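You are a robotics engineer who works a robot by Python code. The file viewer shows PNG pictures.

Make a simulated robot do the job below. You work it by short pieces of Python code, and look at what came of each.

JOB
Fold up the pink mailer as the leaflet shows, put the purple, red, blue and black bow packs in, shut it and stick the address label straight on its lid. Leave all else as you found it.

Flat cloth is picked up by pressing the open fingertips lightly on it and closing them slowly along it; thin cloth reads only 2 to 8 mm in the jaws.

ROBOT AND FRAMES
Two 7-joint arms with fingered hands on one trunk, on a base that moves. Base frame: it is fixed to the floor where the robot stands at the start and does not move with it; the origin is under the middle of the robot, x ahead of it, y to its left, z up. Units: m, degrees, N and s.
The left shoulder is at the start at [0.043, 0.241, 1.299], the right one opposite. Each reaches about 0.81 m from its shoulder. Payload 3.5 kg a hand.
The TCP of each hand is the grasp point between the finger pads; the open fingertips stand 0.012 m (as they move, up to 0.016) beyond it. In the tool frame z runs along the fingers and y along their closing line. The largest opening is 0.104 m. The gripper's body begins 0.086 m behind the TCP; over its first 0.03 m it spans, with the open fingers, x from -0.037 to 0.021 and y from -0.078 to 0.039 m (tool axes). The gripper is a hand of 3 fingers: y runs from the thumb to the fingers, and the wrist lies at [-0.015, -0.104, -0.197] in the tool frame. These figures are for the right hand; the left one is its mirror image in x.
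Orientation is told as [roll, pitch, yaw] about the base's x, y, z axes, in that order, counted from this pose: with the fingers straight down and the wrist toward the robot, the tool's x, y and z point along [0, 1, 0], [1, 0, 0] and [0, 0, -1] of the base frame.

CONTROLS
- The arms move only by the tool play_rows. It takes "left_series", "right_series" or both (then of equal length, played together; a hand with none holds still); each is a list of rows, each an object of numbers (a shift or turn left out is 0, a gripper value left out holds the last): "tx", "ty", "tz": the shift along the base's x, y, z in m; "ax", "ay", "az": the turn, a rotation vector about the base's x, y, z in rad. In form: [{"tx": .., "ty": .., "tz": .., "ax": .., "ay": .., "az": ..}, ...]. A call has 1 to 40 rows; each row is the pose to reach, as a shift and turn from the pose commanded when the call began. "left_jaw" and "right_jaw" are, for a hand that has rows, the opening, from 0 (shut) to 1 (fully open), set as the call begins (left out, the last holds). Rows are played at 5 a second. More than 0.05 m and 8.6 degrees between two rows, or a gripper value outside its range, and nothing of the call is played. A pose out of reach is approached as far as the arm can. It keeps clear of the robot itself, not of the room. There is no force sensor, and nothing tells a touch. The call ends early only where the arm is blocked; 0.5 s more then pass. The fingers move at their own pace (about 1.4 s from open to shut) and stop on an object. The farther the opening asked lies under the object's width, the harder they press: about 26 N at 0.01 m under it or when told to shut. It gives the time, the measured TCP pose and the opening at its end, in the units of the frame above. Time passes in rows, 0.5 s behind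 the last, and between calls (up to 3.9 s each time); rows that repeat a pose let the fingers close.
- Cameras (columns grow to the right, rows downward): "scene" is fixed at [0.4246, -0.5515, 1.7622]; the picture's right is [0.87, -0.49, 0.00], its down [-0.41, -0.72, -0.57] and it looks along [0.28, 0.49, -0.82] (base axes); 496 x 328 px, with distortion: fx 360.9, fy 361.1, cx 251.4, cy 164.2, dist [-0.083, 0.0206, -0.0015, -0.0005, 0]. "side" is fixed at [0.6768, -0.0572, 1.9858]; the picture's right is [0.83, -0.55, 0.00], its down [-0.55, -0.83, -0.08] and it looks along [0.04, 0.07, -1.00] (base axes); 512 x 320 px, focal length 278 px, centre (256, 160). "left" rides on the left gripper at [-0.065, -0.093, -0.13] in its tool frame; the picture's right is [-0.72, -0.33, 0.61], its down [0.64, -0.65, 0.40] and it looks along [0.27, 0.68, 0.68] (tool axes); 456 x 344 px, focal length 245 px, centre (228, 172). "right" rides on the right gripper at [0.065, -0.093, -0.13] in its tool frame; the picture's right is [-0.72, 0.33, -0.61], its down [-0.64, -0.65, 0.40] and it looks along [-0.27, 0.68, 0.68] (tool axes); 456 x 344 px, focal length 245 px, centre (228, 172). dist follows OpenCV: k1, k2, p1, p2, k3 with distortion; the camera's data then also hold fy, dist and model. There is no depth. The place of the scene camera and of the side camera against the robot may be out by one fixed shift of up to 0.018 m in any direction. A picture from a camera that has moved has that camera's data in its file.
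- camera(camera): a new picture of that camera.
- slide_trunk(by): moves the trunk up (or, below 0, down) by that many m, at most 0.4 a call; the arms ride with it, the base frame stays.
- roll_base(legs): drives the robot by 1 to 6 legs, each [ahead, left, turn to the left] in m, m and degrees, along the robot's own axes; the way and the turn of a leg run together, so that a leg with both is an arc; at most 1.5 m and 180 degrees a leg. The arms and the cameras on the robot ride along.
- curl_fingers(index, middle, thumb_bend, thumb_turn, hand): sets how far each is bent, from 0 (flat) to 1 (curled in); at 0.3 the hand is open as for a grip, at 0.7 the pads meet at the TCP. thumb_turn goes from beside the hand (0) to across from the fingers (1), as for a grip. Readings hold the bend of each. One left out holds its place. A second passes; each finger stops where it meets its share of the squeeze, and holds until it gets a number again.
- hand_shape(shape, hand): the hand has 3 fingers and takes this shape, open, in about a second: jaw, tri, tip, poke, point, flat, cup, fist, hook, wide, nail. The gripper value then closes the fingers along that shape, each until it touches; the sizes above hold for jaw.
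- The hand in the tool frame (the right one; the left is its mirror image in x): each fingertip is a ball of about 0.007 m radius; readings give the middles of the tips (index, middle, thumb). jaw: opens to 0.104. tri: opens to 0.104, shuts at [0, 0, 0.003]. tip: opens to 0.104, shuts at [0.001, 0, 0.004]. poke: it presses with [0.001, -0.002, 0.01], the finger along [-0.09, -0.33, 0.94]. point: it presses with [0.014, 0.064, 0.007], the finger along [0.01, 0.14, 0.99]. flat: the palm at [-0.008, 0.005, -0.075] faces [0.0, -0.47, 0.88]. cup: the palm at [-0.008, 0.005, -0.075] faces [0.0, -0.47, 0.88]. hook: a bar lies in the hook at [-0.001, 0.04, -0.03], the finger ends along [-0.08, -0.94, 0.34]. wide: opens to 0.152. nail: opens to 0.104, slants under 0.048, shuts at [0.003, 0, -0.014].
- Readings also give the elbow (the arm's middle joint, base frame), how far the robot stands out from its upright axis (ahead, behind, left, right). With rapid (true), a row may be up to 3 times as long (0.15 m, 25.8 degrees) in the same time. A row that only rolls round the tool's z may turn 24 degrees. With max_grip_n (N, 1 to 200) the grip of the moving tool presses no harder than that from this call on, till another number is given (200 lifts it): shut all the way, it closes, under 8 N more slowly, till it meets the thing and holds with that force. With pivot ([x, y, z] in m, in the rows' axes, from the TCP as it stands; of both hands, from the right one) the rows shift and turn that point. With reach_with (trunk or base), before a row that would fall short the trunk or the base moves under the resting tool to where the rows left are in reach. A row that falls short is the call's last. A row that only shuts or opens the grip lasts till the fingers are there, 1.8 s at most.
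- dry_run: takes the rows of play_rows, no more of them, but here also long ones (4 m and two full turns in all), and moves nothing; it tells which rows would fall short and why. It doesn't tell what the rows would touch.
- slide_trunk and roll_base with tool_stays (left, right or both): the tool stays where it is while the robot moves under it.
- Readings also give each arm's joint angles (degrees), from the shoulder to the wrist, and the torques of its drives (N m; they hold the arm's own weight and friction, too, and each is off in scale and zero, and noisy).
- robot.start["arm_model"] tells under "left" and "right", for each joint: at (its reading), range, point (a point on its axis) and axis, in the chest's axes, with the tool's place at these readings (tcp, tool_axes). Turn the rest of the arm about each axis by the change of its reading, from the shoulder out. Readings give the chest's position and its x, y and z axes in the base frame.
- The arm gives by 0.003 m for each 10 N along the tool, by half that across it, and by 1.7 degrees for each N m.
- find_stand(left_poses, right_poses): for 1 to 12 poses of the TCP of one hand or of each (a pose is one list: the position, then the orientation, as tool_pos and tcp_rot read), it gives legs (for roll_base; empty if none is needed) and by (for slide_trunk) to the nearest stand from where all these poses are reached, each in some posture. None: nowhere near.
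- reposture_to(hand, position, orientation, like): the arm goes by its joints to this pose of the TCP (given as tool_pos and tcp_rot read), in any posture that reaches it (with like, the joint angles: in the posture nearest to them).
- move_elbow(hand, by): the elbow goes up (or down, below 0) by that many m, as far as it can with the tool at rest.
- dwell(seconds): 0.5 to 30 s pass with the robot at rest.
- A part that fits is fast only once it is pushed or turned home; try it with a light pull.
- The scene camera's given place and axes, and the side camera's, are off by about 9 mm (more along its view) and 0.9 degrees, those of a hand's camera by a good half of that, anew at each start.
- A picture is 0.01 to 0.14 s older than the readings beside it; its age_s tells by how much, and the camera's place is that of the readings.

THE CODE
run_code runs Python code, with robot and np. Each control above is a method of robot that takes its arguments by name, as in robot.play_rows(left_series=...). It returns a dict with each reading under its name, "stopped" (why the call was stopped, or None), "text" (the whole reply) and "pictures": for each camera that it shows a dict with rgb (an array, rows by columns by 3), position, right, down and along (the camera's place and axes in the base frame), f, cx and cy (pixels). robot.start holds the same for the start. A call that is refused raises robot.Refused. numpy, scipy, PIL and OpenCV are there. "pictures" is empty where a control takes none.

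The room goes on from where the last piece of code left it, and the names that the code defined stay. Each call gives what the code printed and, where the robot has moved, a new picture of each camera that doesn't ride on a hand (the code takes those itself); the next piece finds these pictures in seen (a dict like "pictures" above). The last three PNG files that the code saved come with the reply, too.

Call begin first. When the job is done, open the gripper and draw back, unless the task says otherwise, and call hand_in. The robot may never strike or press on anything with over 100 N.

Request:
begin()

```text
The code runs in /workdir/runs/start0.
time: 0.0
left_tool_pos: [0.4173, 0.5038, 1.0641]
left_tcp_rot: [0.0, 0.1, 0.0]
left_finger_gap: 0.1034
left_shape: jaw
left_bend: [0.3, 0.3, 0.3, 0.97]
left_fingertips: [[-0.0059, 0.059, 0.0031], [0.0112, 0.0589, 0.0037], [-0.0006, -0.0587, 0.002]]
left_joint angles: [0.7, 56.0, 26.6, 107.6, 59.9, -81.6, 0.7]
left_joint torques: [4.46, 10.68, 5.82, 2.81, 0.02, 0.43, 0.01]
left_elbow: [0.0611, 0.4998, 1.1403]
right_tool_pos: [0.3892, -0.2675, 1.0441]
right_tcp_rot: [0.0, 0.1, -0.1]
right_finger_gap: 0.1036
right_shape: jaw
right_bend: [0.3, 0.3, 0.3, 0.97]
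right_fingertips: [[0.0062, 0.0585, 0.0029], [-0.011, 0.0593, 0.0041], [0.0, -0.0589, 0.0017]]
right_joint angles: [13.4, 27.9, -2.1, 140.3, 24.7, -107.5, 23.5]
right_joint torques: [7.47, 5.1, 2.31, 3.71, -0.13, 0.8, 0.01]
right_elbow: [0.1186, -0.3799, 1.0431]
trunk travel left (down, up): [-0.395, 0.36]
robot x, y, heading: [-0.0023, 0.0025, -0.1]
stands out: [0.493, 0.24, 0.582, 0.449]
chest position: [0.0229, -0.0007, 1.3003]
chest axes: [[0.9979, 0.0, -0.0644], [0.0, 1.0, 0.0], [0.0644, 0.0, 0.9979]]
at 0 s; pictures: scene, side
```

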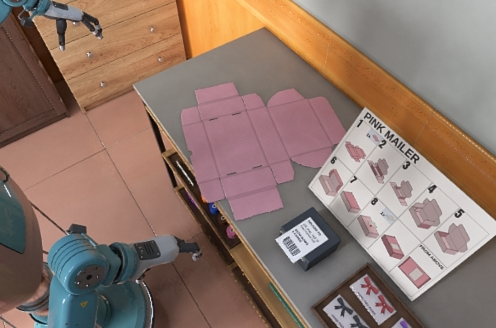

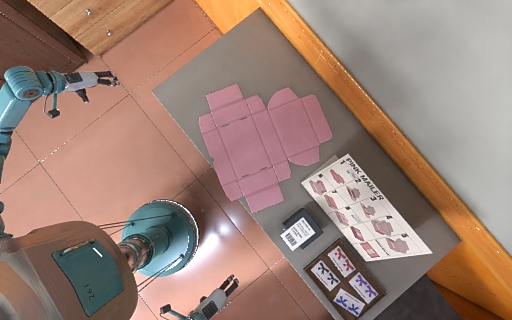

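```python
from PIL import Image
import json
print(robot.start.keys())
for k,v in robot.start['pictures'].items():
    print(k,{a:(b if a!='rgb' else b.shape) for a,b in v.items()})
print(robot.start['arm_model'])
def save(im,name,scale=1,crop=None):
    if isinstance(im,dict): im=im['rgb']
    I=Image.fromarray(np.asarray(im).astype(np.uint8))
    if crop: I=I.crop(crop)
    I=I.resize((int(I.width*scale),int(I.height*scale)),Image.LANCZOS)
    I.save(name)
P=robot.start['pictures']
save(P['scene'],'a.png',3)
save(P['side'],'b.png',3)
save(P['scene'],'c.png',6,(300,100,496,310))
```

```text
dict_keys(['stopped', 'text', 'time', 'left_tool_pos', 'left_tcp_rot', 'left_finger_gap', 'left_shape', 'left_bend', 'left_fingertips', 'left_joint angles', 'left_joint torques', 'left_elbow', 'right_tool_pos', 'right_tcp_rot', 'right_finger_gap', 'right_shape', 'right_bend', 'right_fingertips', 'right_joint angles', 'right_joint torques', 'right_elbow', 'trunk travel left (down, up)', 'robot x, y, heading', 'stands out', 'chest position', 'chest axes', 'pictures', 'arm_model'])
scene {'position': array([ 0.4246, -0.5515,  1.7622]), 'right': array([ 0.8691, -0.4946,  0.    ]), 'down': array([-0.4072, -0.7155, -0.5677]), 'along': array([ 0.2808,  0.4934, -0.8232]), 'f': 360.9, 'cx': 251.4, 'cy': 164.2, 'fy': 361.1, 'dist': array([-0.083 ,  0.0206, -0.0015, -0.0005,  0.    ]), 'model': 'radial', 'age_s': 0.042, 'rgb': (328, 496, 3)}
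right {'position': array([ 0.2949, -0.203 ,  1.1733]), 'right': array([ 0.3274, -0.7193,  0.6127]), 'down': array([-0.6529, -0.6409, -0.4036]), 'along': array([ 0.683 , -0.2679, -0.6795]), 'f': 244.6, 'cx': 228.0, 'cy': 172.0, 'age_s': 0.023, 'rgb': (344, 456, 3)}
left {'position': array([0.3232, 0.4396, 1.1932]), 'right': array([-0.3265, -0.7202, -0.6122]), 'down': array([-0.6524,  0.6403, -0.4054]), 'along': array([ 0.684 ,  0.2671, -0.6789]), 'f': 244.6, 'cx': 228.0, 'cy': 172.0, 'age_s': 0.048, 'rgb': (344, 456, 3)}
side {'position': array([ 0.6768, -0.0572,  1.9858]), 'right': array([ 0.834 , -0.5517,  0.    ]), 'down': array([-0.5499, -0.8313, -0.0809]), 'along': array([ 0.0447,  0.0675, -0.9967]), 'f': 278.5, 'cx': 256.0, 'cy': 160.0, 'age_s': 0.044, 'rgb': (320, 512, 3)}
{'left': {'at': [0.7, 55.96, 26.61, 107.65, 59.88, -81.58, 0.72], 'range': [[-66.0, 170.0], [-23.0, 147.0], [-147.0, 147.0], [2.0, 144.0], [-164.0, 164.0], [-115.0, 115.0], [-172.0, 172.0]], 'point': [[0.02, 0.1735, 0.0], [0.02, 0.2405, 0.0], [0.0206, 0.3155, -0.0506], [0.0476, 0.4977, -0.1578], [0.1309, 0.5214, -0.1223], [0.2909, 0.5191, -0.0212], [0.3268, 0.5191, -0.0629]], 'axis': [[0.0, -1.0, 0.0], [0.9999, 0.0, 0.0122], [-0.0068, -0.8287, 0.5597], [0.457, -0.5004, -0.7354], [-0.8455, 0.0123, -0.5338], [-0.0095, -0.9999, -0.0079], [-0.6519, 0.0002, 0.7583]], 'slides': [False, False, False, False, False, False, False], 'tcp': [0.4078, 0.5039, -0.2113], 'tool_axes': [[0.0001, 1.0, -0.0002], [0.9979, -0.0001, 0.0643], [0.0643, -0.0002, -0.9979]]}, 'right': {'at': [13.42, 27.93, -2.14, 140.25, 24.74, -107.52, 23.54], 'range': [[-66.0, 170.0], [-23.0, 147.0], [-147.0, 147.0], [2.0, 144.0], [-164.0, 164.0], [-115.0, 115.0], [-172.0, 172.0]], 'point': [[0.02, -0.1735, 0.0], [0.02, -0.2405, 0.0], [0.0386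, -0.2829, -0.0778], [0.1099, -0.3808, -0.253], [0.1768, -0.3548, -0.193], [0.2651, -0.2826, -0.0419], [0.3009, -0.2826, -0.0836]], 'axis': [[0.0, -1.0, 0.0], [-0.9727, 0.0, -0.232], [0.205, -0.4684, -0.8594], [-0.0723, -0.8829, 0.464], [0.4665, 0.3812, 0.7981], [0.3032, -0.9166, 0.2606], [0.652, 0.0001, -0.7583]], 'slides': [False, False, False, False, False, False, False], 'tcp': [0.382, -0.2675, -0.232], 'tool_axes': [[-0.0004, 1.0, -0.0002], [0.9979, 0.0005, 0.0644], [0.0644, -0.0002, -0.9979]]}}
at 0 s; pictures: a.png, b.png, c.png
```

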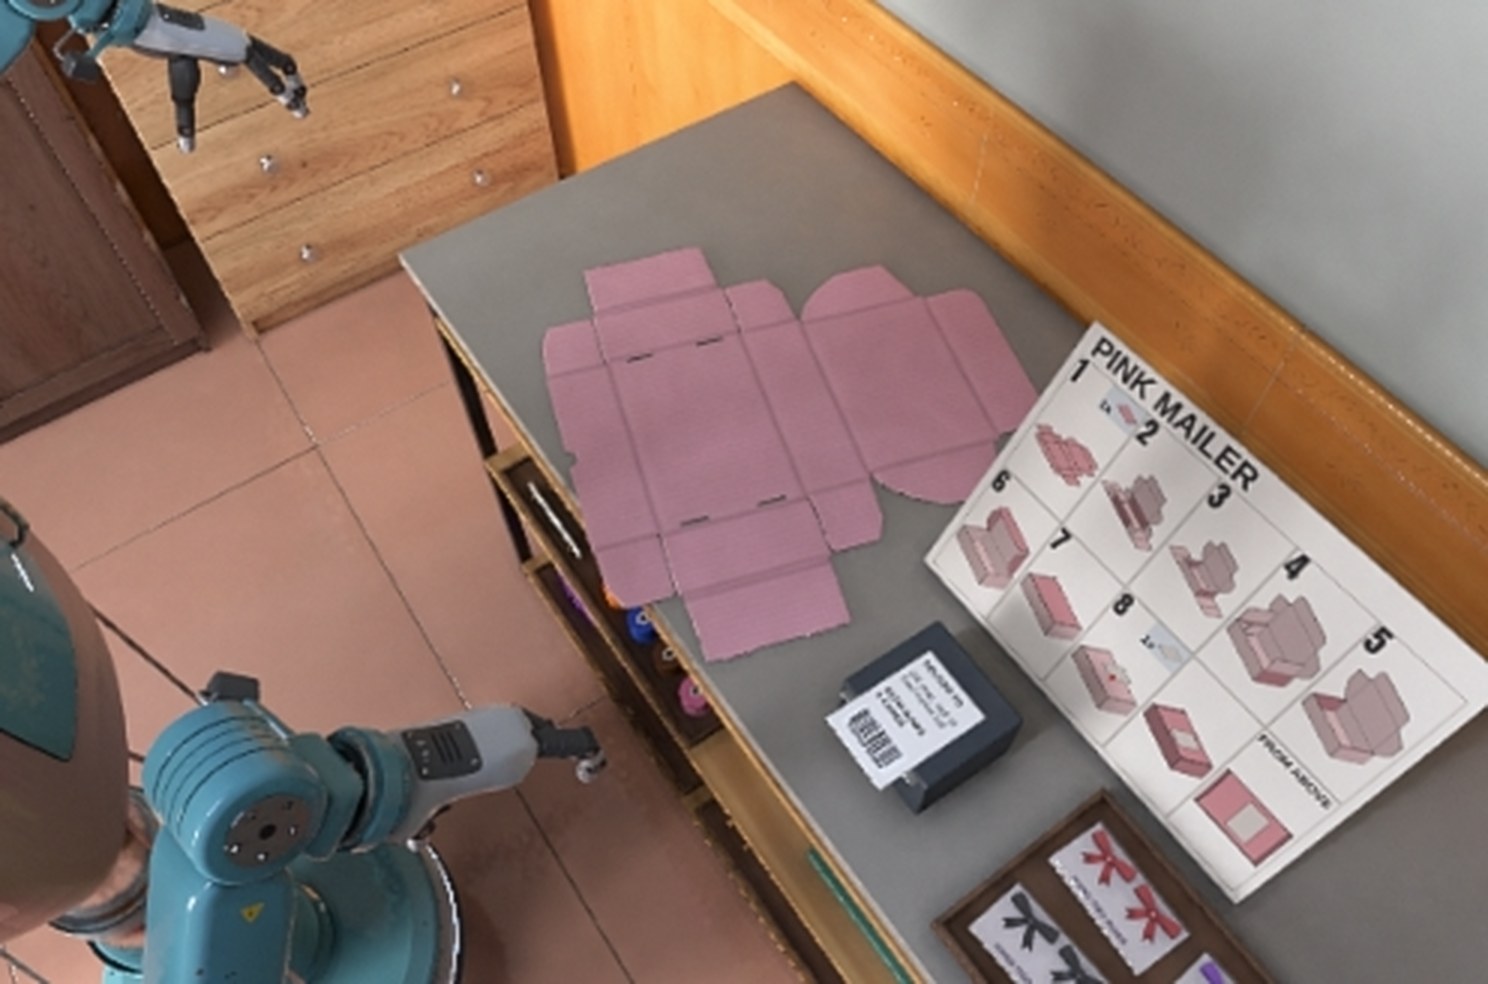

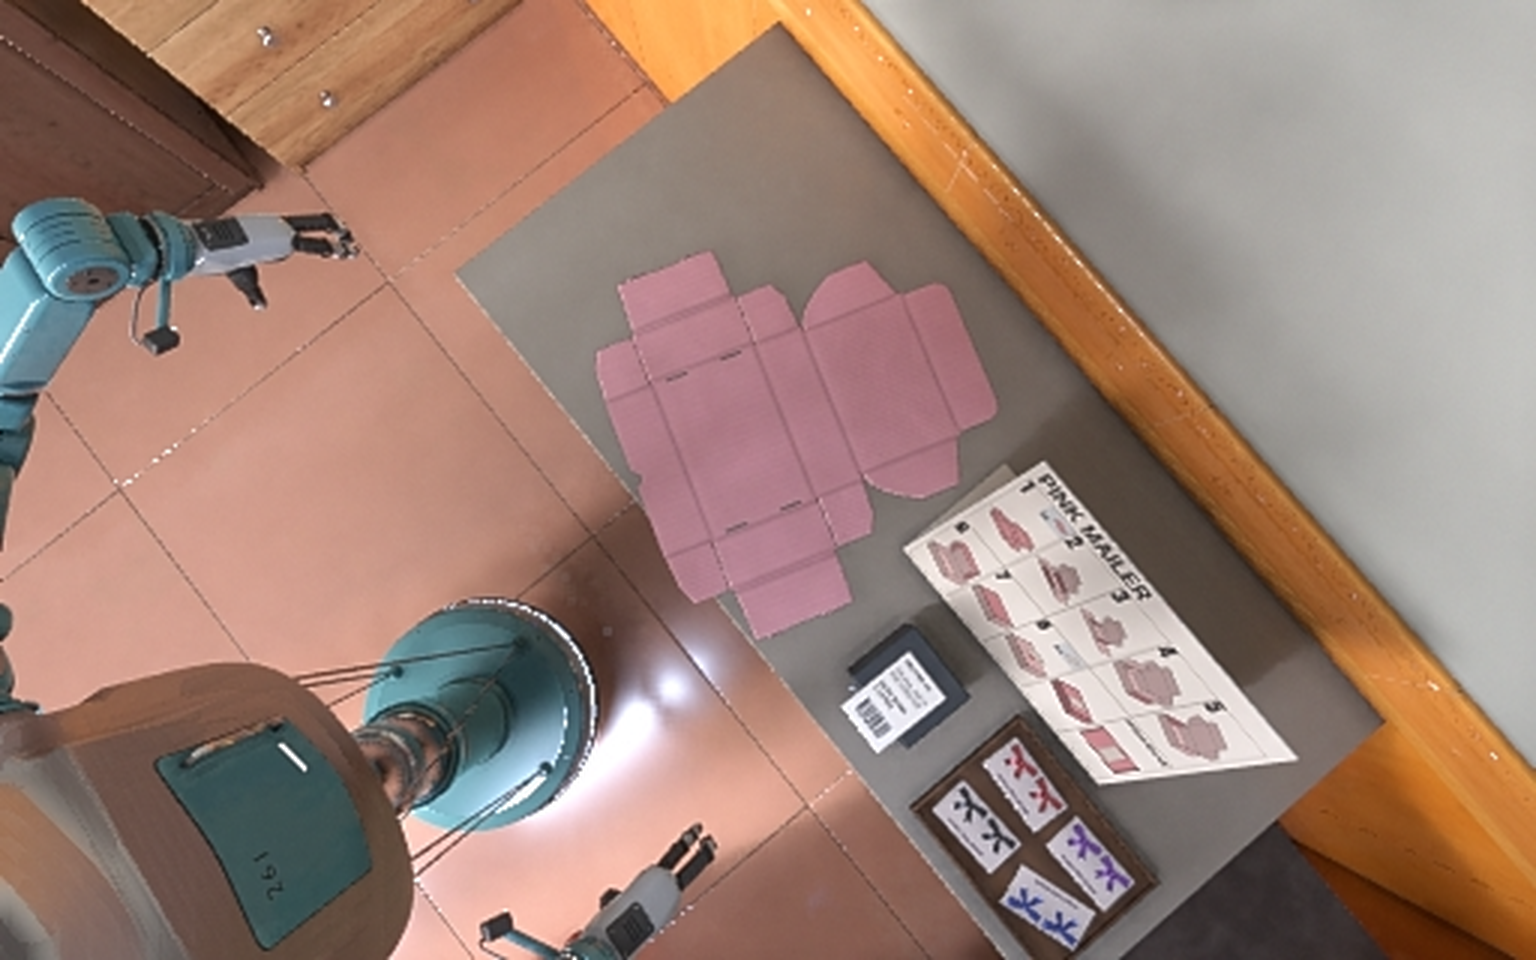

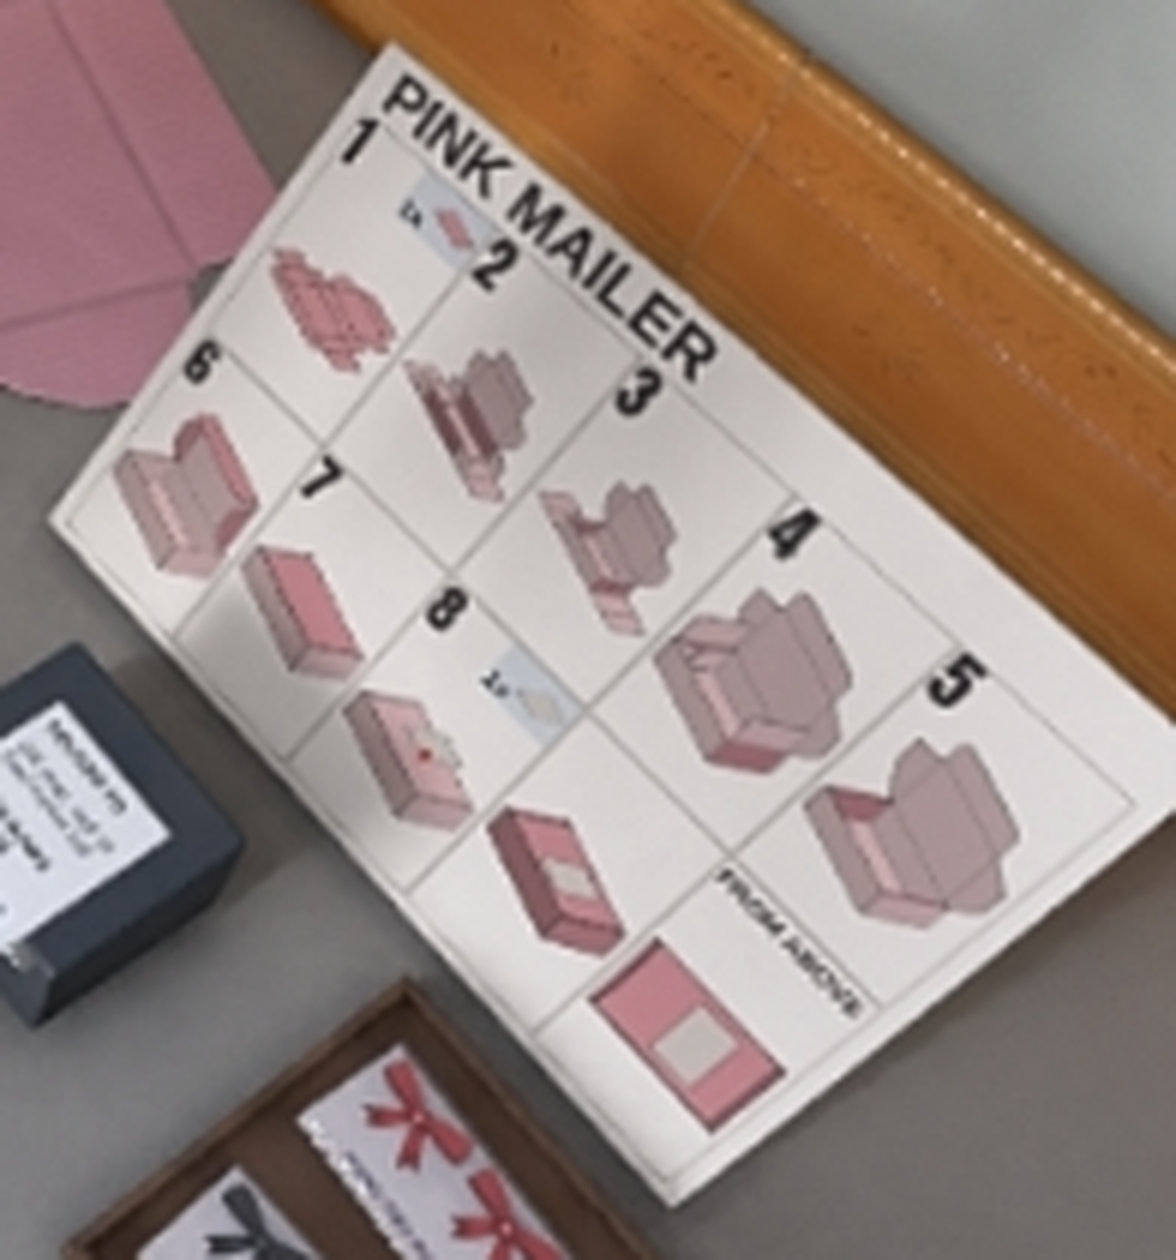

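```python
import cv2, time
from scipy.spatial.transform import Rotation as Rot
np.set_printoptions(precision=4,suppress=True,linewidth=160)
def ray(c,u,v):
    fx=c['f'];fy=c.get('fy',fx)
    if 'dist' in c and c['dist'] is not None:
        K=np.array([[fx,0,c['cx']],[0,fy,c['cy']],[0,0,1]])
        p=cv2.undistortPoints(np.array([[[u,v]]],float),K,np.array(c['dist'],float))[0,0]
    else: p=np.array([(u-c['cx'])/fx,(v-c['cy'])/fy])
    d=p[0]*np.array(c['right'])+p[1]*np.array(c['down'])+np.array(c['along'])
    return np.array(c['position']),d/np.linalg.norm(d)
def onz(c,u,v,z):
    o,d=ray(c,u,v); return o+d*(z-o[2])/d[2]
def proj(c,X):
    X=np.atleast_2d(np.array(X,float))-np.array(c['position'])
    x=X@np.array(c['right']);y=X@np.array(c['down']);z=X@np.array(c['along'])
    x=x/z;y=y/z
    if 'dist' in c and c['dist'] is not None:
        k1,k2,p1,p2,k3=c['dist'];r2=x*x+y*y
        g=1+k1*r2+k2*r2**2+k3*r2**3
        x,y=x*g+2*p1*x*y+p2*(r2+2*x*x),y*g+p1*(r2+2*y*y)+2*p2*x*y
    return np.stack([c['f']*x+c['cx'],c.get('fy',c['f'])*y+c['cy']],-1)
def tri(obs):
    A=np.zeros((3,3));b=np.zeros(3);rs=[]
    for c,u,v in obs:
        o,d=ray(c,u,v);M=np.eye(3)-np.outer(d,d);A+=M;b+=M@o;rs.append((o,M))
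    X=np.linalg.solve(A,b)
    return X,[round(float(np.linalg.norm(M@(X-o))),4) for o,M in rs]
sc,sd=P['scene'],P['side']
pairs={'table_nl':((400,257),(456,272)),'table_fl':((795,82),(779,21)),
'innerL1':((584,271),(617,287)),'innerL2':((698,247),(711,251)),
'innerR1':((708,661),(756,639)),'innerR2':((850,623),(851,601)),
'slotL1':((639,357),(677,376)),'slotL2':((708,342),(731,355)),'slotR1':((695,521),(737,526)),'slotR2':((772,500),(791,505)),
'leaf_bl':((925,560),(903,548)),'leaf_tl':((1096,321),(1045,461)),'leaf_br':((1236,902),(1102,785)),
'label1':((824,716),(841,708)),'label2':((882,790),(877,752)),'label3':((985,714),(945,692)),'label4':((929,650),(908,652)),
'tray1':((932,922),(911,806)),'tray2':((1104,789),(1021,714))}
for k,(a,b) in pairs.items():
    print(k,*tri([(sc,a[0]/3,a[1]/3),(sd,b[0]/3,b[1]/3)]))
save(P['right'],'a.png',2);save(P['left'],'b.png',2)
```

```text
table_nl [0.5294 0.4923 0.8678] [0.0013, 0.0013]
table_fl [1.0981 0.5369 0.8842] [0.0083, 0.0083]
innerL1 [0.7043 0.3466 0.8813] [0.0042, 0.0042]
innerL2 [0.8383 0.3189 0.8786] [0.0047, 0.0047]
innerR1 [ 0.5999 -0.1509  0.8596] [0.0035, 0.0035]
innerR2 [ 0.7344 -0.1802  0.8557] [0.0045, 0.0045]
slotL1 [0.7048 0.202  0.8728] [0.0031, 0.0031]
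slotL2 [0.7818 0.1864 0.8699] [0.0033, 0.0033]
slotR1 [ 0.661  -0.0112  0.862 ] [0.0031, 0.0031]
slotR2 [ 0.7379 -0.0284  0.865 ] [0.0042, 0.0042]
leaf_bl [ 0.8324 -0.1601  0.8606] [0.0052, 0.0052]
leaf_tl [ 0.9771 -0.146   1.1056] [0.0058, 0.0058]
leaf_br [ 0.8736 -0.5609  0.8571] [0.0022, 0.0022]
label1 [ 0.6455 -0.2735  0.9307] [0.0027, 0.0027]
label2 [ 0.654  -0.3463  0.9196] [0.0044, 0.0044]
label3 [ 0.7665 -0.3336  0.915 ] [0.0042, 0.0042]
label4 [ 0.755  -0.2646  0.9261] [0.0043, 0.0043]
tray1 [ 0.6487 -0.445   0.8541] [0.0021, 0.0021]
tray2 [ 0.8387 -0.4278  0.857 ] [0.004, 0.004]
at 0 s; pictures: a.png, b.png
```

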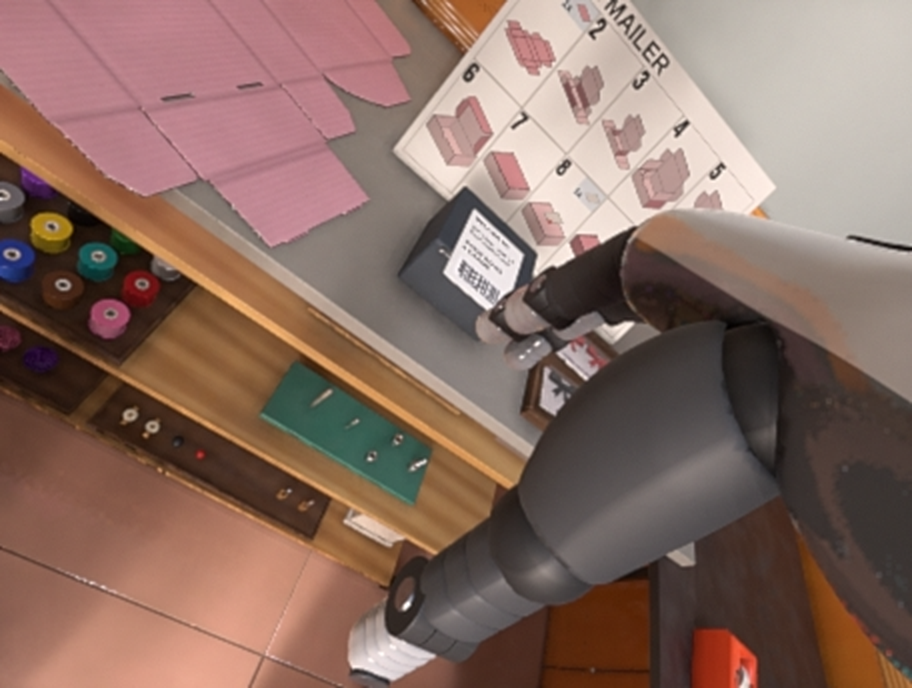

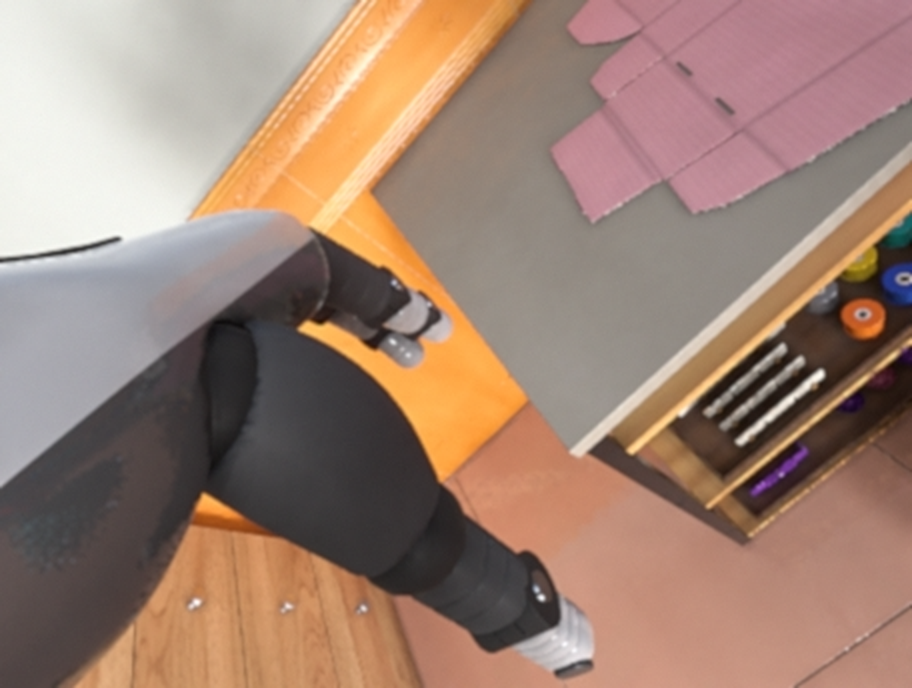

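```python
R0=np.array([[0,1,0],[1,0,0],[0,0,-1.]]).T
def rpy2R(r): return Rot.from_euler('xyz',r,degrees=True).as_matrix()@R0
def R2rpy(R): return Rot.from_matrix(R@R0.T).as_euler('xyz',degrees=True)
S={'last':robot.start}
CMD={}
def sync(r,hands=('left','right')):
    for h in hands: CMD[h]=(np.array(r[h+'_tool_pos'],float),rpy2R(r[h+'_tcp_rot']))
sync(robot.start)
def brief(r):
    s=f"t={r['time']} stopped={r['stopped']}"
    for h in('left','right'):
        s+=f"\n {h}: {np.round(r[h+'_tool_pos'],4)} {r[h+'_tcp_rot']} gap {r[h+'_finger_gap']} q {r[h+'_joint angles']}"
    print(s)
r=robot.camera(camera='right')
print(r.keys()); print(r['text'])
print(robot.find_stand(left_poses=[[0.7,0.3,0.88,0,0,0],[0.95,0.15,0.88,0,0,0],[0.6,0.1,0.88,0,0,0]],right_poses=[[0.65,-0.15,0.88,0,0,0],[0.95,0.0,0.88,0,0,0],[0.6,0.05,0.88,0,0,0]]))
for u,v in [(456,272),(780,680),(1008,958),(779,21),(1385,721)]:
    print(onz(sd,u/3,v/3,0.865))
for u,v in [(598,720),(480,598),(365,700),(470,830)]:
    print(onz(sd,u/3,v/3,0.15),onz(sd,u/3,v/3,0.0))
```

```text
dict_keys(['stopped', 'text', 'taken', 'pictures'])
taken
{'stopped': None, 'text': 'legs: None\nby: None', 'legs': None, 'by': None, 'pictures': {}}
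[0.5278 0.4942 0.865 ]
[ 0.5941 -0.211   0.865 ]
[ 0.6442 -0.666   0.865 ]
[1.0979 0.5512 0.865 ]
[ 1.2284 -0.6942  0.865 ]
[ 0.1675 -0.1635  0.15  ] [ 0.1259 -0.1721  0.    ]
[0.0933 0.1982 0.15  ] [ 0.0456  0.2191 -0.    ]
[-0.2291  0.1497  0.15  ] [-0.3032  0.1666  0.    ]
[-0.1838 -0.2068  0.15  ] [-0.2541 -0.219   0.    ]
at 0 s; pictures: scene, side
```

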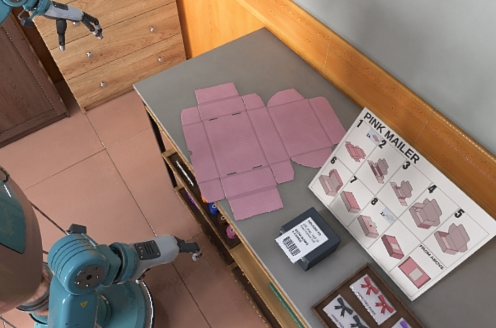

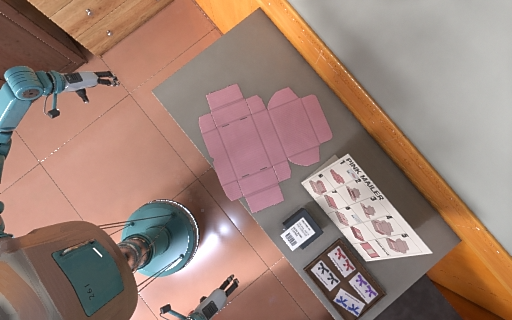

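```python
from scipy.spatial.transform import Slerp
from scipy.optimize import least_squares
def rel(h,p,R):
    p0,Rc=CMD[h]; d=np.array(p)-p0; a=Rot.from_matrix(R@Rc.T).as_rotvec()
    return dict(tx=float(d[0]),ty=float(d[1]),tz=float(d[2]),ax=float(a[0]),ay=float(a[1]),az=float(a[2]))
def asR(o):
    o=np.array(o,float)
    return o if o.shape==(3,3) else rpy2R(o)
def interp(a,b,n):
    sl=Slerp([0,1],Rot.from_matrix([a[1],b[1]]))
    return [(a[0]+(b[0]-a[0])*t,sl(t).as_matrix()) for t in np.arange(1,n+1)/n]
def nsteps(a,b,v,w):
    d=np.linalg.norm(b[0]-a[0]);an=np.degrees(Rot.from_matrix(b[1]@a[1].T).magnitude())
    return max(1,int(np.ceil(d/v-1e-9)),int(np.ceil(an/w-1e-9)))
def play(L=None,Rr=None,lj=None,rj=None,quiet=False,**kw):
    n=len(L or Rr); i=0
    while i<n:
        a=dict(kw)
        if L: a['left_series']=[rel('left',*x) for x in L[i:i+40]]
        if Rr: a['right_series']=[rel('right',*x) for x in Rr[i:i+40]]
        if lj is not None and i==0: a['left_jaw']=lj
        if rj is not None and i==0: a['right_jaw']=rj
        r=robot.play_rows(**a); S['last']=r
        if r['stopped']:
            print('STOPPED',r['stopped']); sync(r,[h for h,x in(('left',L),('right',Rr)) if x]); break
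        if L: CMD['left']=L[min(i+40,n)-1]
        if Rr: CMD['right']=Rr[min(i+40,n)-1]
        i+=40
    if not quiet: brief(r); err()
    return r
def err():
    r=S['last']
    for h in('left','right'):
        print(' err',h,np.round((np.array(r[h+'_tool_pos'])-CMD[h][0])*1000,1),np.round(np.degrees(Rot.from_matrix(rpy2R(r[h+'_tcp_rot'])@CMD[h][1].T).as_rotvec()),1),end='')
    print()
def norm_wp(h,w):
    if w is None: return None
    if isinstance(w,tuple): w=[w]
    out=[];prev=CMD[h]
    for p,o in w:
        prev=(prev[0] if p is None else np.array(p,float),prev[1] if o is None else asR(o)); out.append(prev)
    return out
def rows_for(l=None,r=None,v=0.03,w=6):
    l=norm_wp('left',l);r=norm_wp('right',r)
    n=max(len(l or []),len(r or []))
    L=[] if l else None;Rr=[] if r else None
    pl,pr=CMD['left'],CMD['right']
    for i in range(n):
        a=l[min(i,len(l)-1)] if l else pl; b=r[min(i,len(r)-1)] if r else pr
        k=max(nsteps(pl,a,v,w),nsteps(pr,b,v,w))
        if l: L+=interp(pl,a,k)
        if r: Rr+=interp(pr,b,k)
        pl,pr=a,b
    return L,Rr
def go(l=None,r=None,v=0.03,w=6,hold=0,**kw):
    L,Rr=rows_for(l,r,v,w)
    if L: L+=[L[-1]]*hold
    if Rr: Rr+=[Rr[-1]]*hold
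    return play(L,Rr,**kw)
def dry(l=None,r=None):
    l=norm_wp('left',l);r=norm_wp('right',r);a={}
    if l: a['left_series']=[rel('left',*x) for x in l]
    if r: a['right_series']=[rel('right',*x) for x in r]
    print(robot.dry_run(**a)['text'])
def cam(n): return robot.camera(camera=n)['pictures'][n]
AM=robot.start['arm_model']
def fk_chest(h,q):
    m=AM[h];R=np.eye(3);t=np.zeros(3);pts=[];axs=[]
    for i in range(7):
        ax=np.array(m['axis'][i]);ax=ax/np.linalg.norm(ax);p=np.array(m['point'][i])
        pts.append(R@p+t);axs.append(R@ax)
        Ri=Rot.from_rotvec(ax*np.radians(q[i]-m['at'][i])).as_matrix()
        t=t+R@(p-Ri@p);R=R@Ri
    return R@np.array(m['tcp'])+t,R@np.array(m['tool_axes']).T,np.array(pts),np.array(axs)
def chest(r=None):
    r=r or S['last']; return np.array(r['chest position']),np.array(r['chest axes']).T
def fk(h,q,ch=None):
    c,C=ch or chest(); p,R,pts,axs=fk_chest(h,q); return c+C@p,C@R,pts@C.T+c
for h in('left','right'):
    p,R,pts=fk(h,robot.start[h+'_joint angles']);print(p,R2rpy(R));print(pts)
    print('wrist in tool',R.T@(pts[5]-p),'j7pt',R.T@(pts[6]-p))
r=go(l=([0.40,0.40,1.12],[0,0,0]),r=([0.40,-0.30,1.12],[0,0,0]))
print(r['text'])
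```

```text
[0.4161 0.5035 1.0631] [ 0.0022  0.0593 -0.0002]
[[0.0429 0.1728 1.299 ]
 [0.0429 0.2398 1.299 ]
 [0.0402 0.3148 1.2485]
 [0.0602 0.4971 1.1399]
 [0.1457 0.5208 1.17  ]
 [0.3119 0.5186 1.2604]
 [0.345  0.5186 1.2165]]
wrist in tool [ 0.0152 -0.1044 -0.1972] j7pt [ 0.0152 -0.0713 -0.1533]
[ 0.3892 -0.2682  1.0444] [-0.0157 -0.0764  0.0258]
[[ 0.0429 -0.1742  1.299 ]
 [ 0.0429 -0.2412  1.299 ]
 [ 0.0564 -0.2836  1.2202]
 [ 0.1162 -0.3814  1.0407]
 [ 0.1868 -0.3554  1.0963]
 [ 0.2845 -0.2833  1.2415]
 [ 0.3176 -0.2833  1.1976]]
wrist in tool [-0.0151 -0.1044 -0.1972] j7pt [-0.0151 -0.0714 -0.1533]
t=1.2 stopped=None
 left: [0.4    0.3994 1.1183] [0.1, 0.0, 0.1] gap 0.1034 q [8.5, 59.6, 18.4, 128.1, 59.3, -92.8, 24.0]
 right: [ 0.3996 -0.2986  1.1213] [0.0, 0.1, -0.1] gap 0.1036 q [28.3, 44.5, -2.1, 137.6, 46.2, -110.7, 34.8]
 err left [ 0.  -0.6 -1.7] [0.1 0.  0.1] err right [-0.4  1.4  1.3] [ 0.   0.1 -0.1]
time: 1.2
left_tool_pos: [0.4, 0.3994, 1.1183]
left_tcp_rot: [0.1, 0.0, 0.1]
left_finger_gap: 0.1034
left_shape: jaw
left_bend: [0.3, 0.3, 0.3, 0.97]
left_fingertips: [[-0.0059, 0.059, 0.0031], [0.0112, 0.0589, 0.0037], [-0.0006, -0.0587, 0.002]]
left_joint angles: [8.5, 59.6, 18.4, 128.1, 59.3, -92.8, 24.0]
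left_joint torques: [5.09, 9.43, 5.38, 1.5, -0.11, 0.37, -0.01]
left_elbow: [0.0818, 0.5078, 1.1579]
right_tool_pos: [0.3996, -0.2986, 1.1213]
right_tcp_rot: [0.0, 0.1, -0.1]
right_finger_gap: 0.1036
right_shape: jaw
right_bend: [0.3, 0.3, 0.3, 0.97]
right_fingertips: [[0.0062, 0.0585, 0.0029], [-0.011, 0.0593, 0.0041], [0.0, -0.0589, 0.0017]]
right_joint angles: [28.3, 44.5, -2.1, 137.6, 46.2, -110.7, 34.8]
right_joint torques: [8.28, 6.76, 3.54, 1.73, -0.17, 0.73, 0.02]
right_elbow: [0.1571, -0.4512, 1.1172]
left joints allow a turn about the tool's z of: [200.0, -50.0]
right joints allow a turn about the tool's z of: [110.0, -220.0]
trunk travel left (down, up): [-0.395, 0.36]
robot x, y, heading: [-0.0023, 0.0025, -0.1]
stands out: [0.477, 0.24, 0.58, 0.527]
chest position: [0.0231, -0.0008, 1.3005]
chest axes: [[0.9979, 0.0, -0.0645], [0.0, 1.0, 0.0001], [0.0645, -0.0001, 0.9979]]
at 1 s; pictures: scene, side
```

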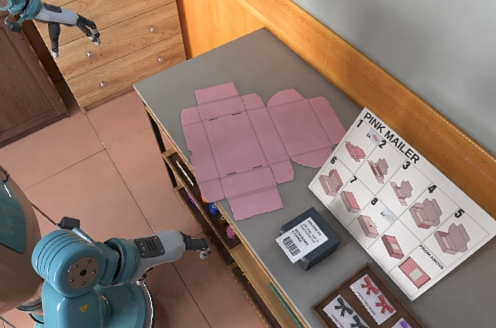

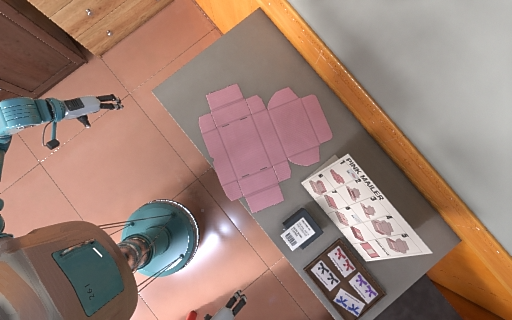

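```python
def base(legs,**kw):
    r=robot.roll_base(legs=legs,**kw);S['last']=r;sync(r);brief(r);print(r['robot x, y, heading'],r['chest position']);return r
r=base([[0.2,0,0]])
CAMT={'right':(np.array([0.065,-0.093,-0.13]),),'left':(np.array([-0.065,-0.093,-0.13]),)}
for h in('left','right'):
    c=P[h];R=rpy2R(robot.start[h+'_tcp_rot']);p=np.array(robot.start[h+'_tool_pos'])
    Rc=R.T@np.array([c['right'],c['down'],c['along']]).T
    CAMT[h]=(CAMT[h][0],Rc);print(R.T@(c['position']-p),Rc.T)
cr=cam('right');cl=cam('left')
save(cr,'a.png',3);save(cl,'b.png',3)
```

```text
t=3.4 stopped=None
 left: [0.5993 0.4002 1.118 ] [0.0, 0.0, 0.0] gap 0.1034 q [8.4, 59.5, 18.7, 128.0, 59.6, -92.8, 23.8]
 right: [ 0.6014 -0.3004  1.1204] [0.0, 0.1, -0.1] gap 0.1036 q [28.3, 44.5, -2.1, 137.6, 46.2, -110.7, 34.8]
[0.2016, -0.0, -0.3] [0.2235, -0.0006, 1.3001]
[-0.0642 -0.0943 -0.1289] [[-0.7202 -0.3254  0.6128]
 [ 0.6403 -0.6517  0.4065]
 [ 0.2671  0.6852  0.6777]]
[ 0.0643 -0.0946 -0.129 ] [[-0.7187  0.3276 -0.6133]
 [-0.642  -0.6511  0.4047]
 [-0.2667  0.6847  0.6783]]
at 3 s; pictures: scene, side, a.png, b.png
```

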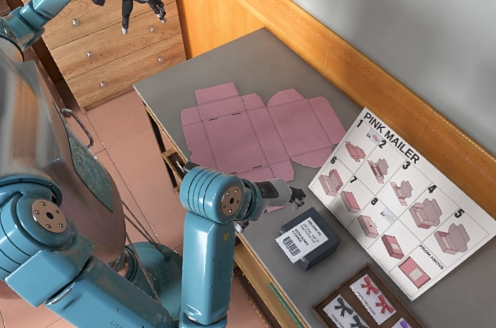

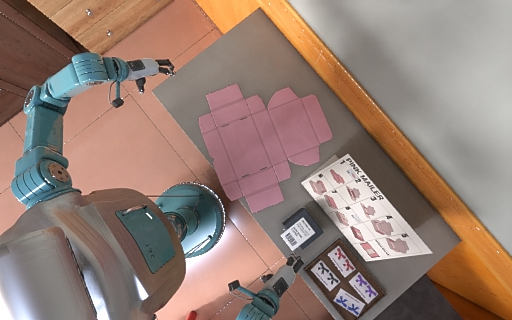

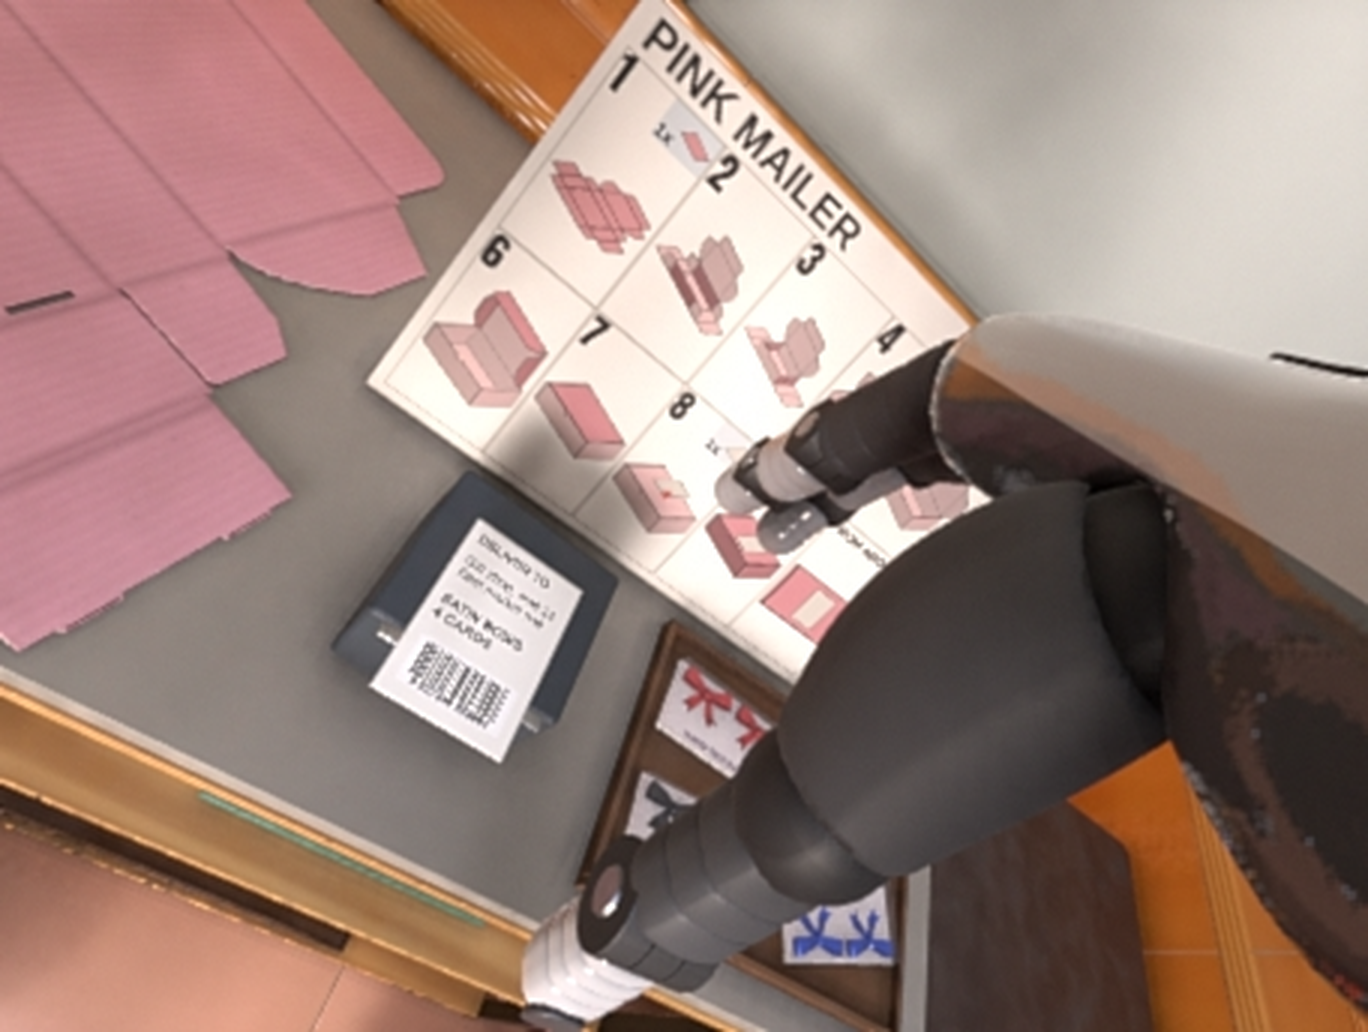

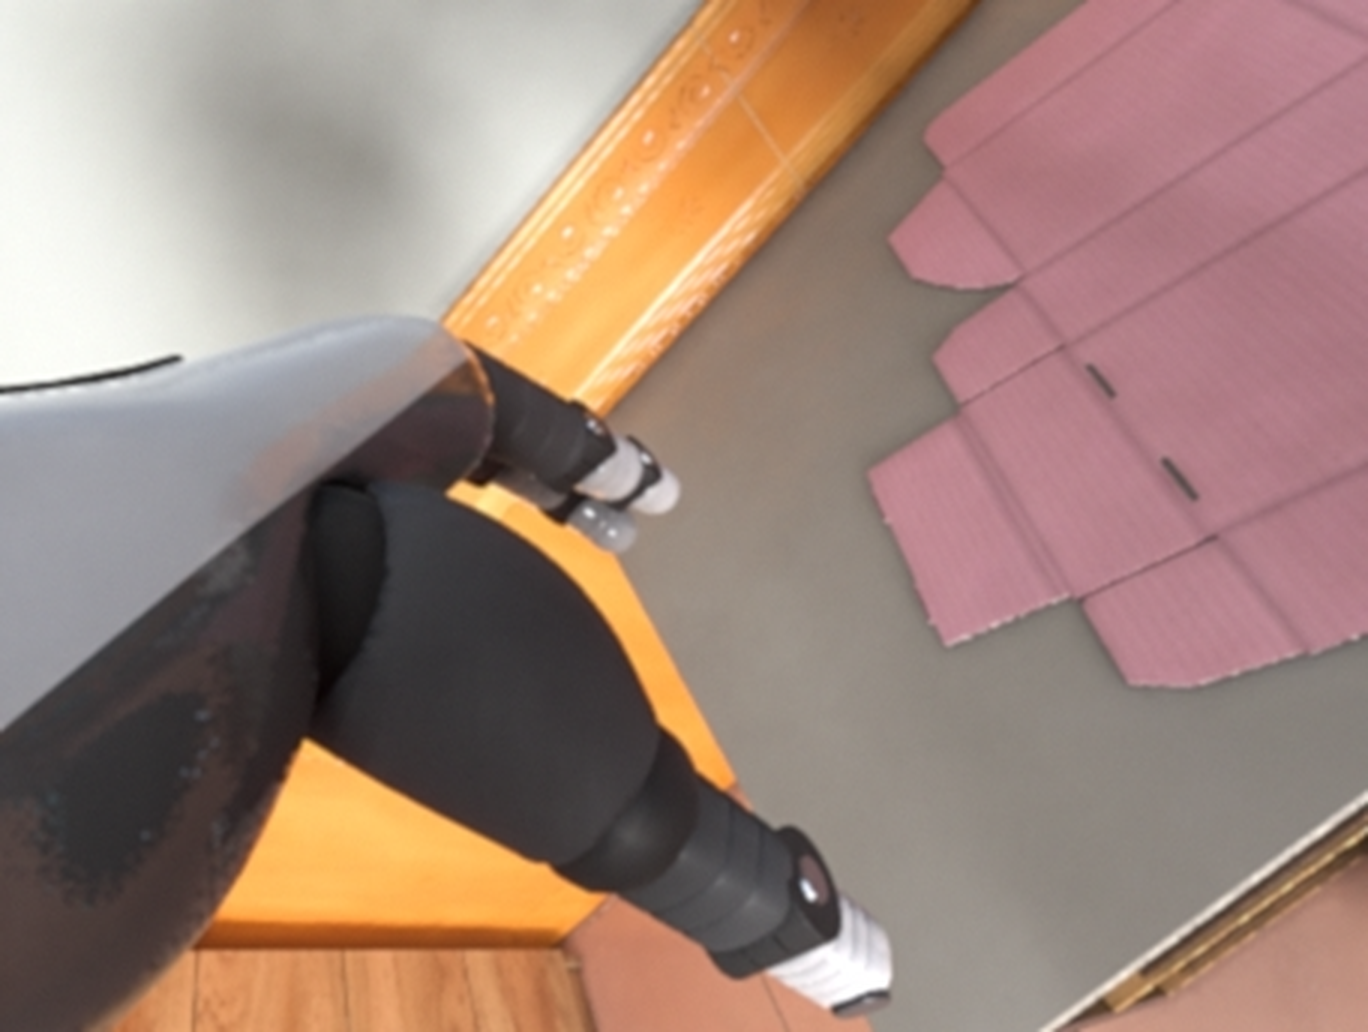

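```python
def rectify(c,O,ex,ey,w,h,res):
    us,vs=np.meshgrid(np.arange(int(w/res)),np.arange(int(h/res)))
    X=O+us[...,None]*res*ex+vs[...,None]*res*ey
    uv=proj(c,X.reshape(-1,3)).reshape(us.shape+(2,)).astype(np.float32)
    return cv2.remap(np.ascontiguousarray(c['rgb']),uv[...,0]-0.5,uv[...,1]-0.5,cv2.INTER_CUBIC)
LO=np.array([0.977,-0.146,1.106]);lx=np.array([0.8736-0.8324,-0.4008,0]);lx/=np.linalg.norm(lx);ly=np.array([0.8324,-0.1601,0.8606])-LO;ly-=lx*(ly@lx);ly/=np.linalg.norm(ly)
r=go(r=([0.80,-0.36,1.06],[0,-12,0]))
c1=cam('right')
save(rectify(c1,LO-0.02*lx,lx,ly,0.30,0.30,0.00025),'a.png')
r=go(r=([0.81,-0.52,1.06],[0,-12,0]))
c2=cam('right')
save(rectify(c2,LO+0.14*lx,lx,ly,0.30,0.30,0.00025),'b.png')
save(c2,'c.png',2)
```

```text
t=5.4 stopped=None
 left: [0.6001 0.3995 1.1187] [0.0, 0.0, 0.0] gap 0.1034 q [8.3, 59.5, 18.7, 128.0, 59.5, -92.8, 23.8]
 right: [ 0.7995 -0.36    1.0606] [-0.1, -12.1, 0.4] gap 0.1036 q [39.3, 40.3, -16.6, 93.7, 35.2, -69.1, 15.7]
 err left [ 0.8 -0.7  0.7] [0. 0. 0.] err right [-0.5  0.   0.6] [-0.1 -0.1  0.4]
t=7.0 stopped=None
 left: [0.6001 0.3994 1.1186] [0.0, 0.0, 0.0] gap 0.1034 q [8.3, 59.5, 18.7, 128.0, 59.5, -92.8, 23.8]
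 right: [ 0.8094 -0.5189  1.0599] [0.0, -12.3, 0.5] gap 0.1036 q [46.1, 47.9, -10.9, 65.3, 54.9, -59.4, -13.5]
 err left [ 0.8 -0.8  0.6] [0. 0. 0.] err right [-0.6  1.1 -0.1] [ 0.  -0.3  0.5]
at 7 s; pictures: scene, side, a.png, b.png, c.png
```

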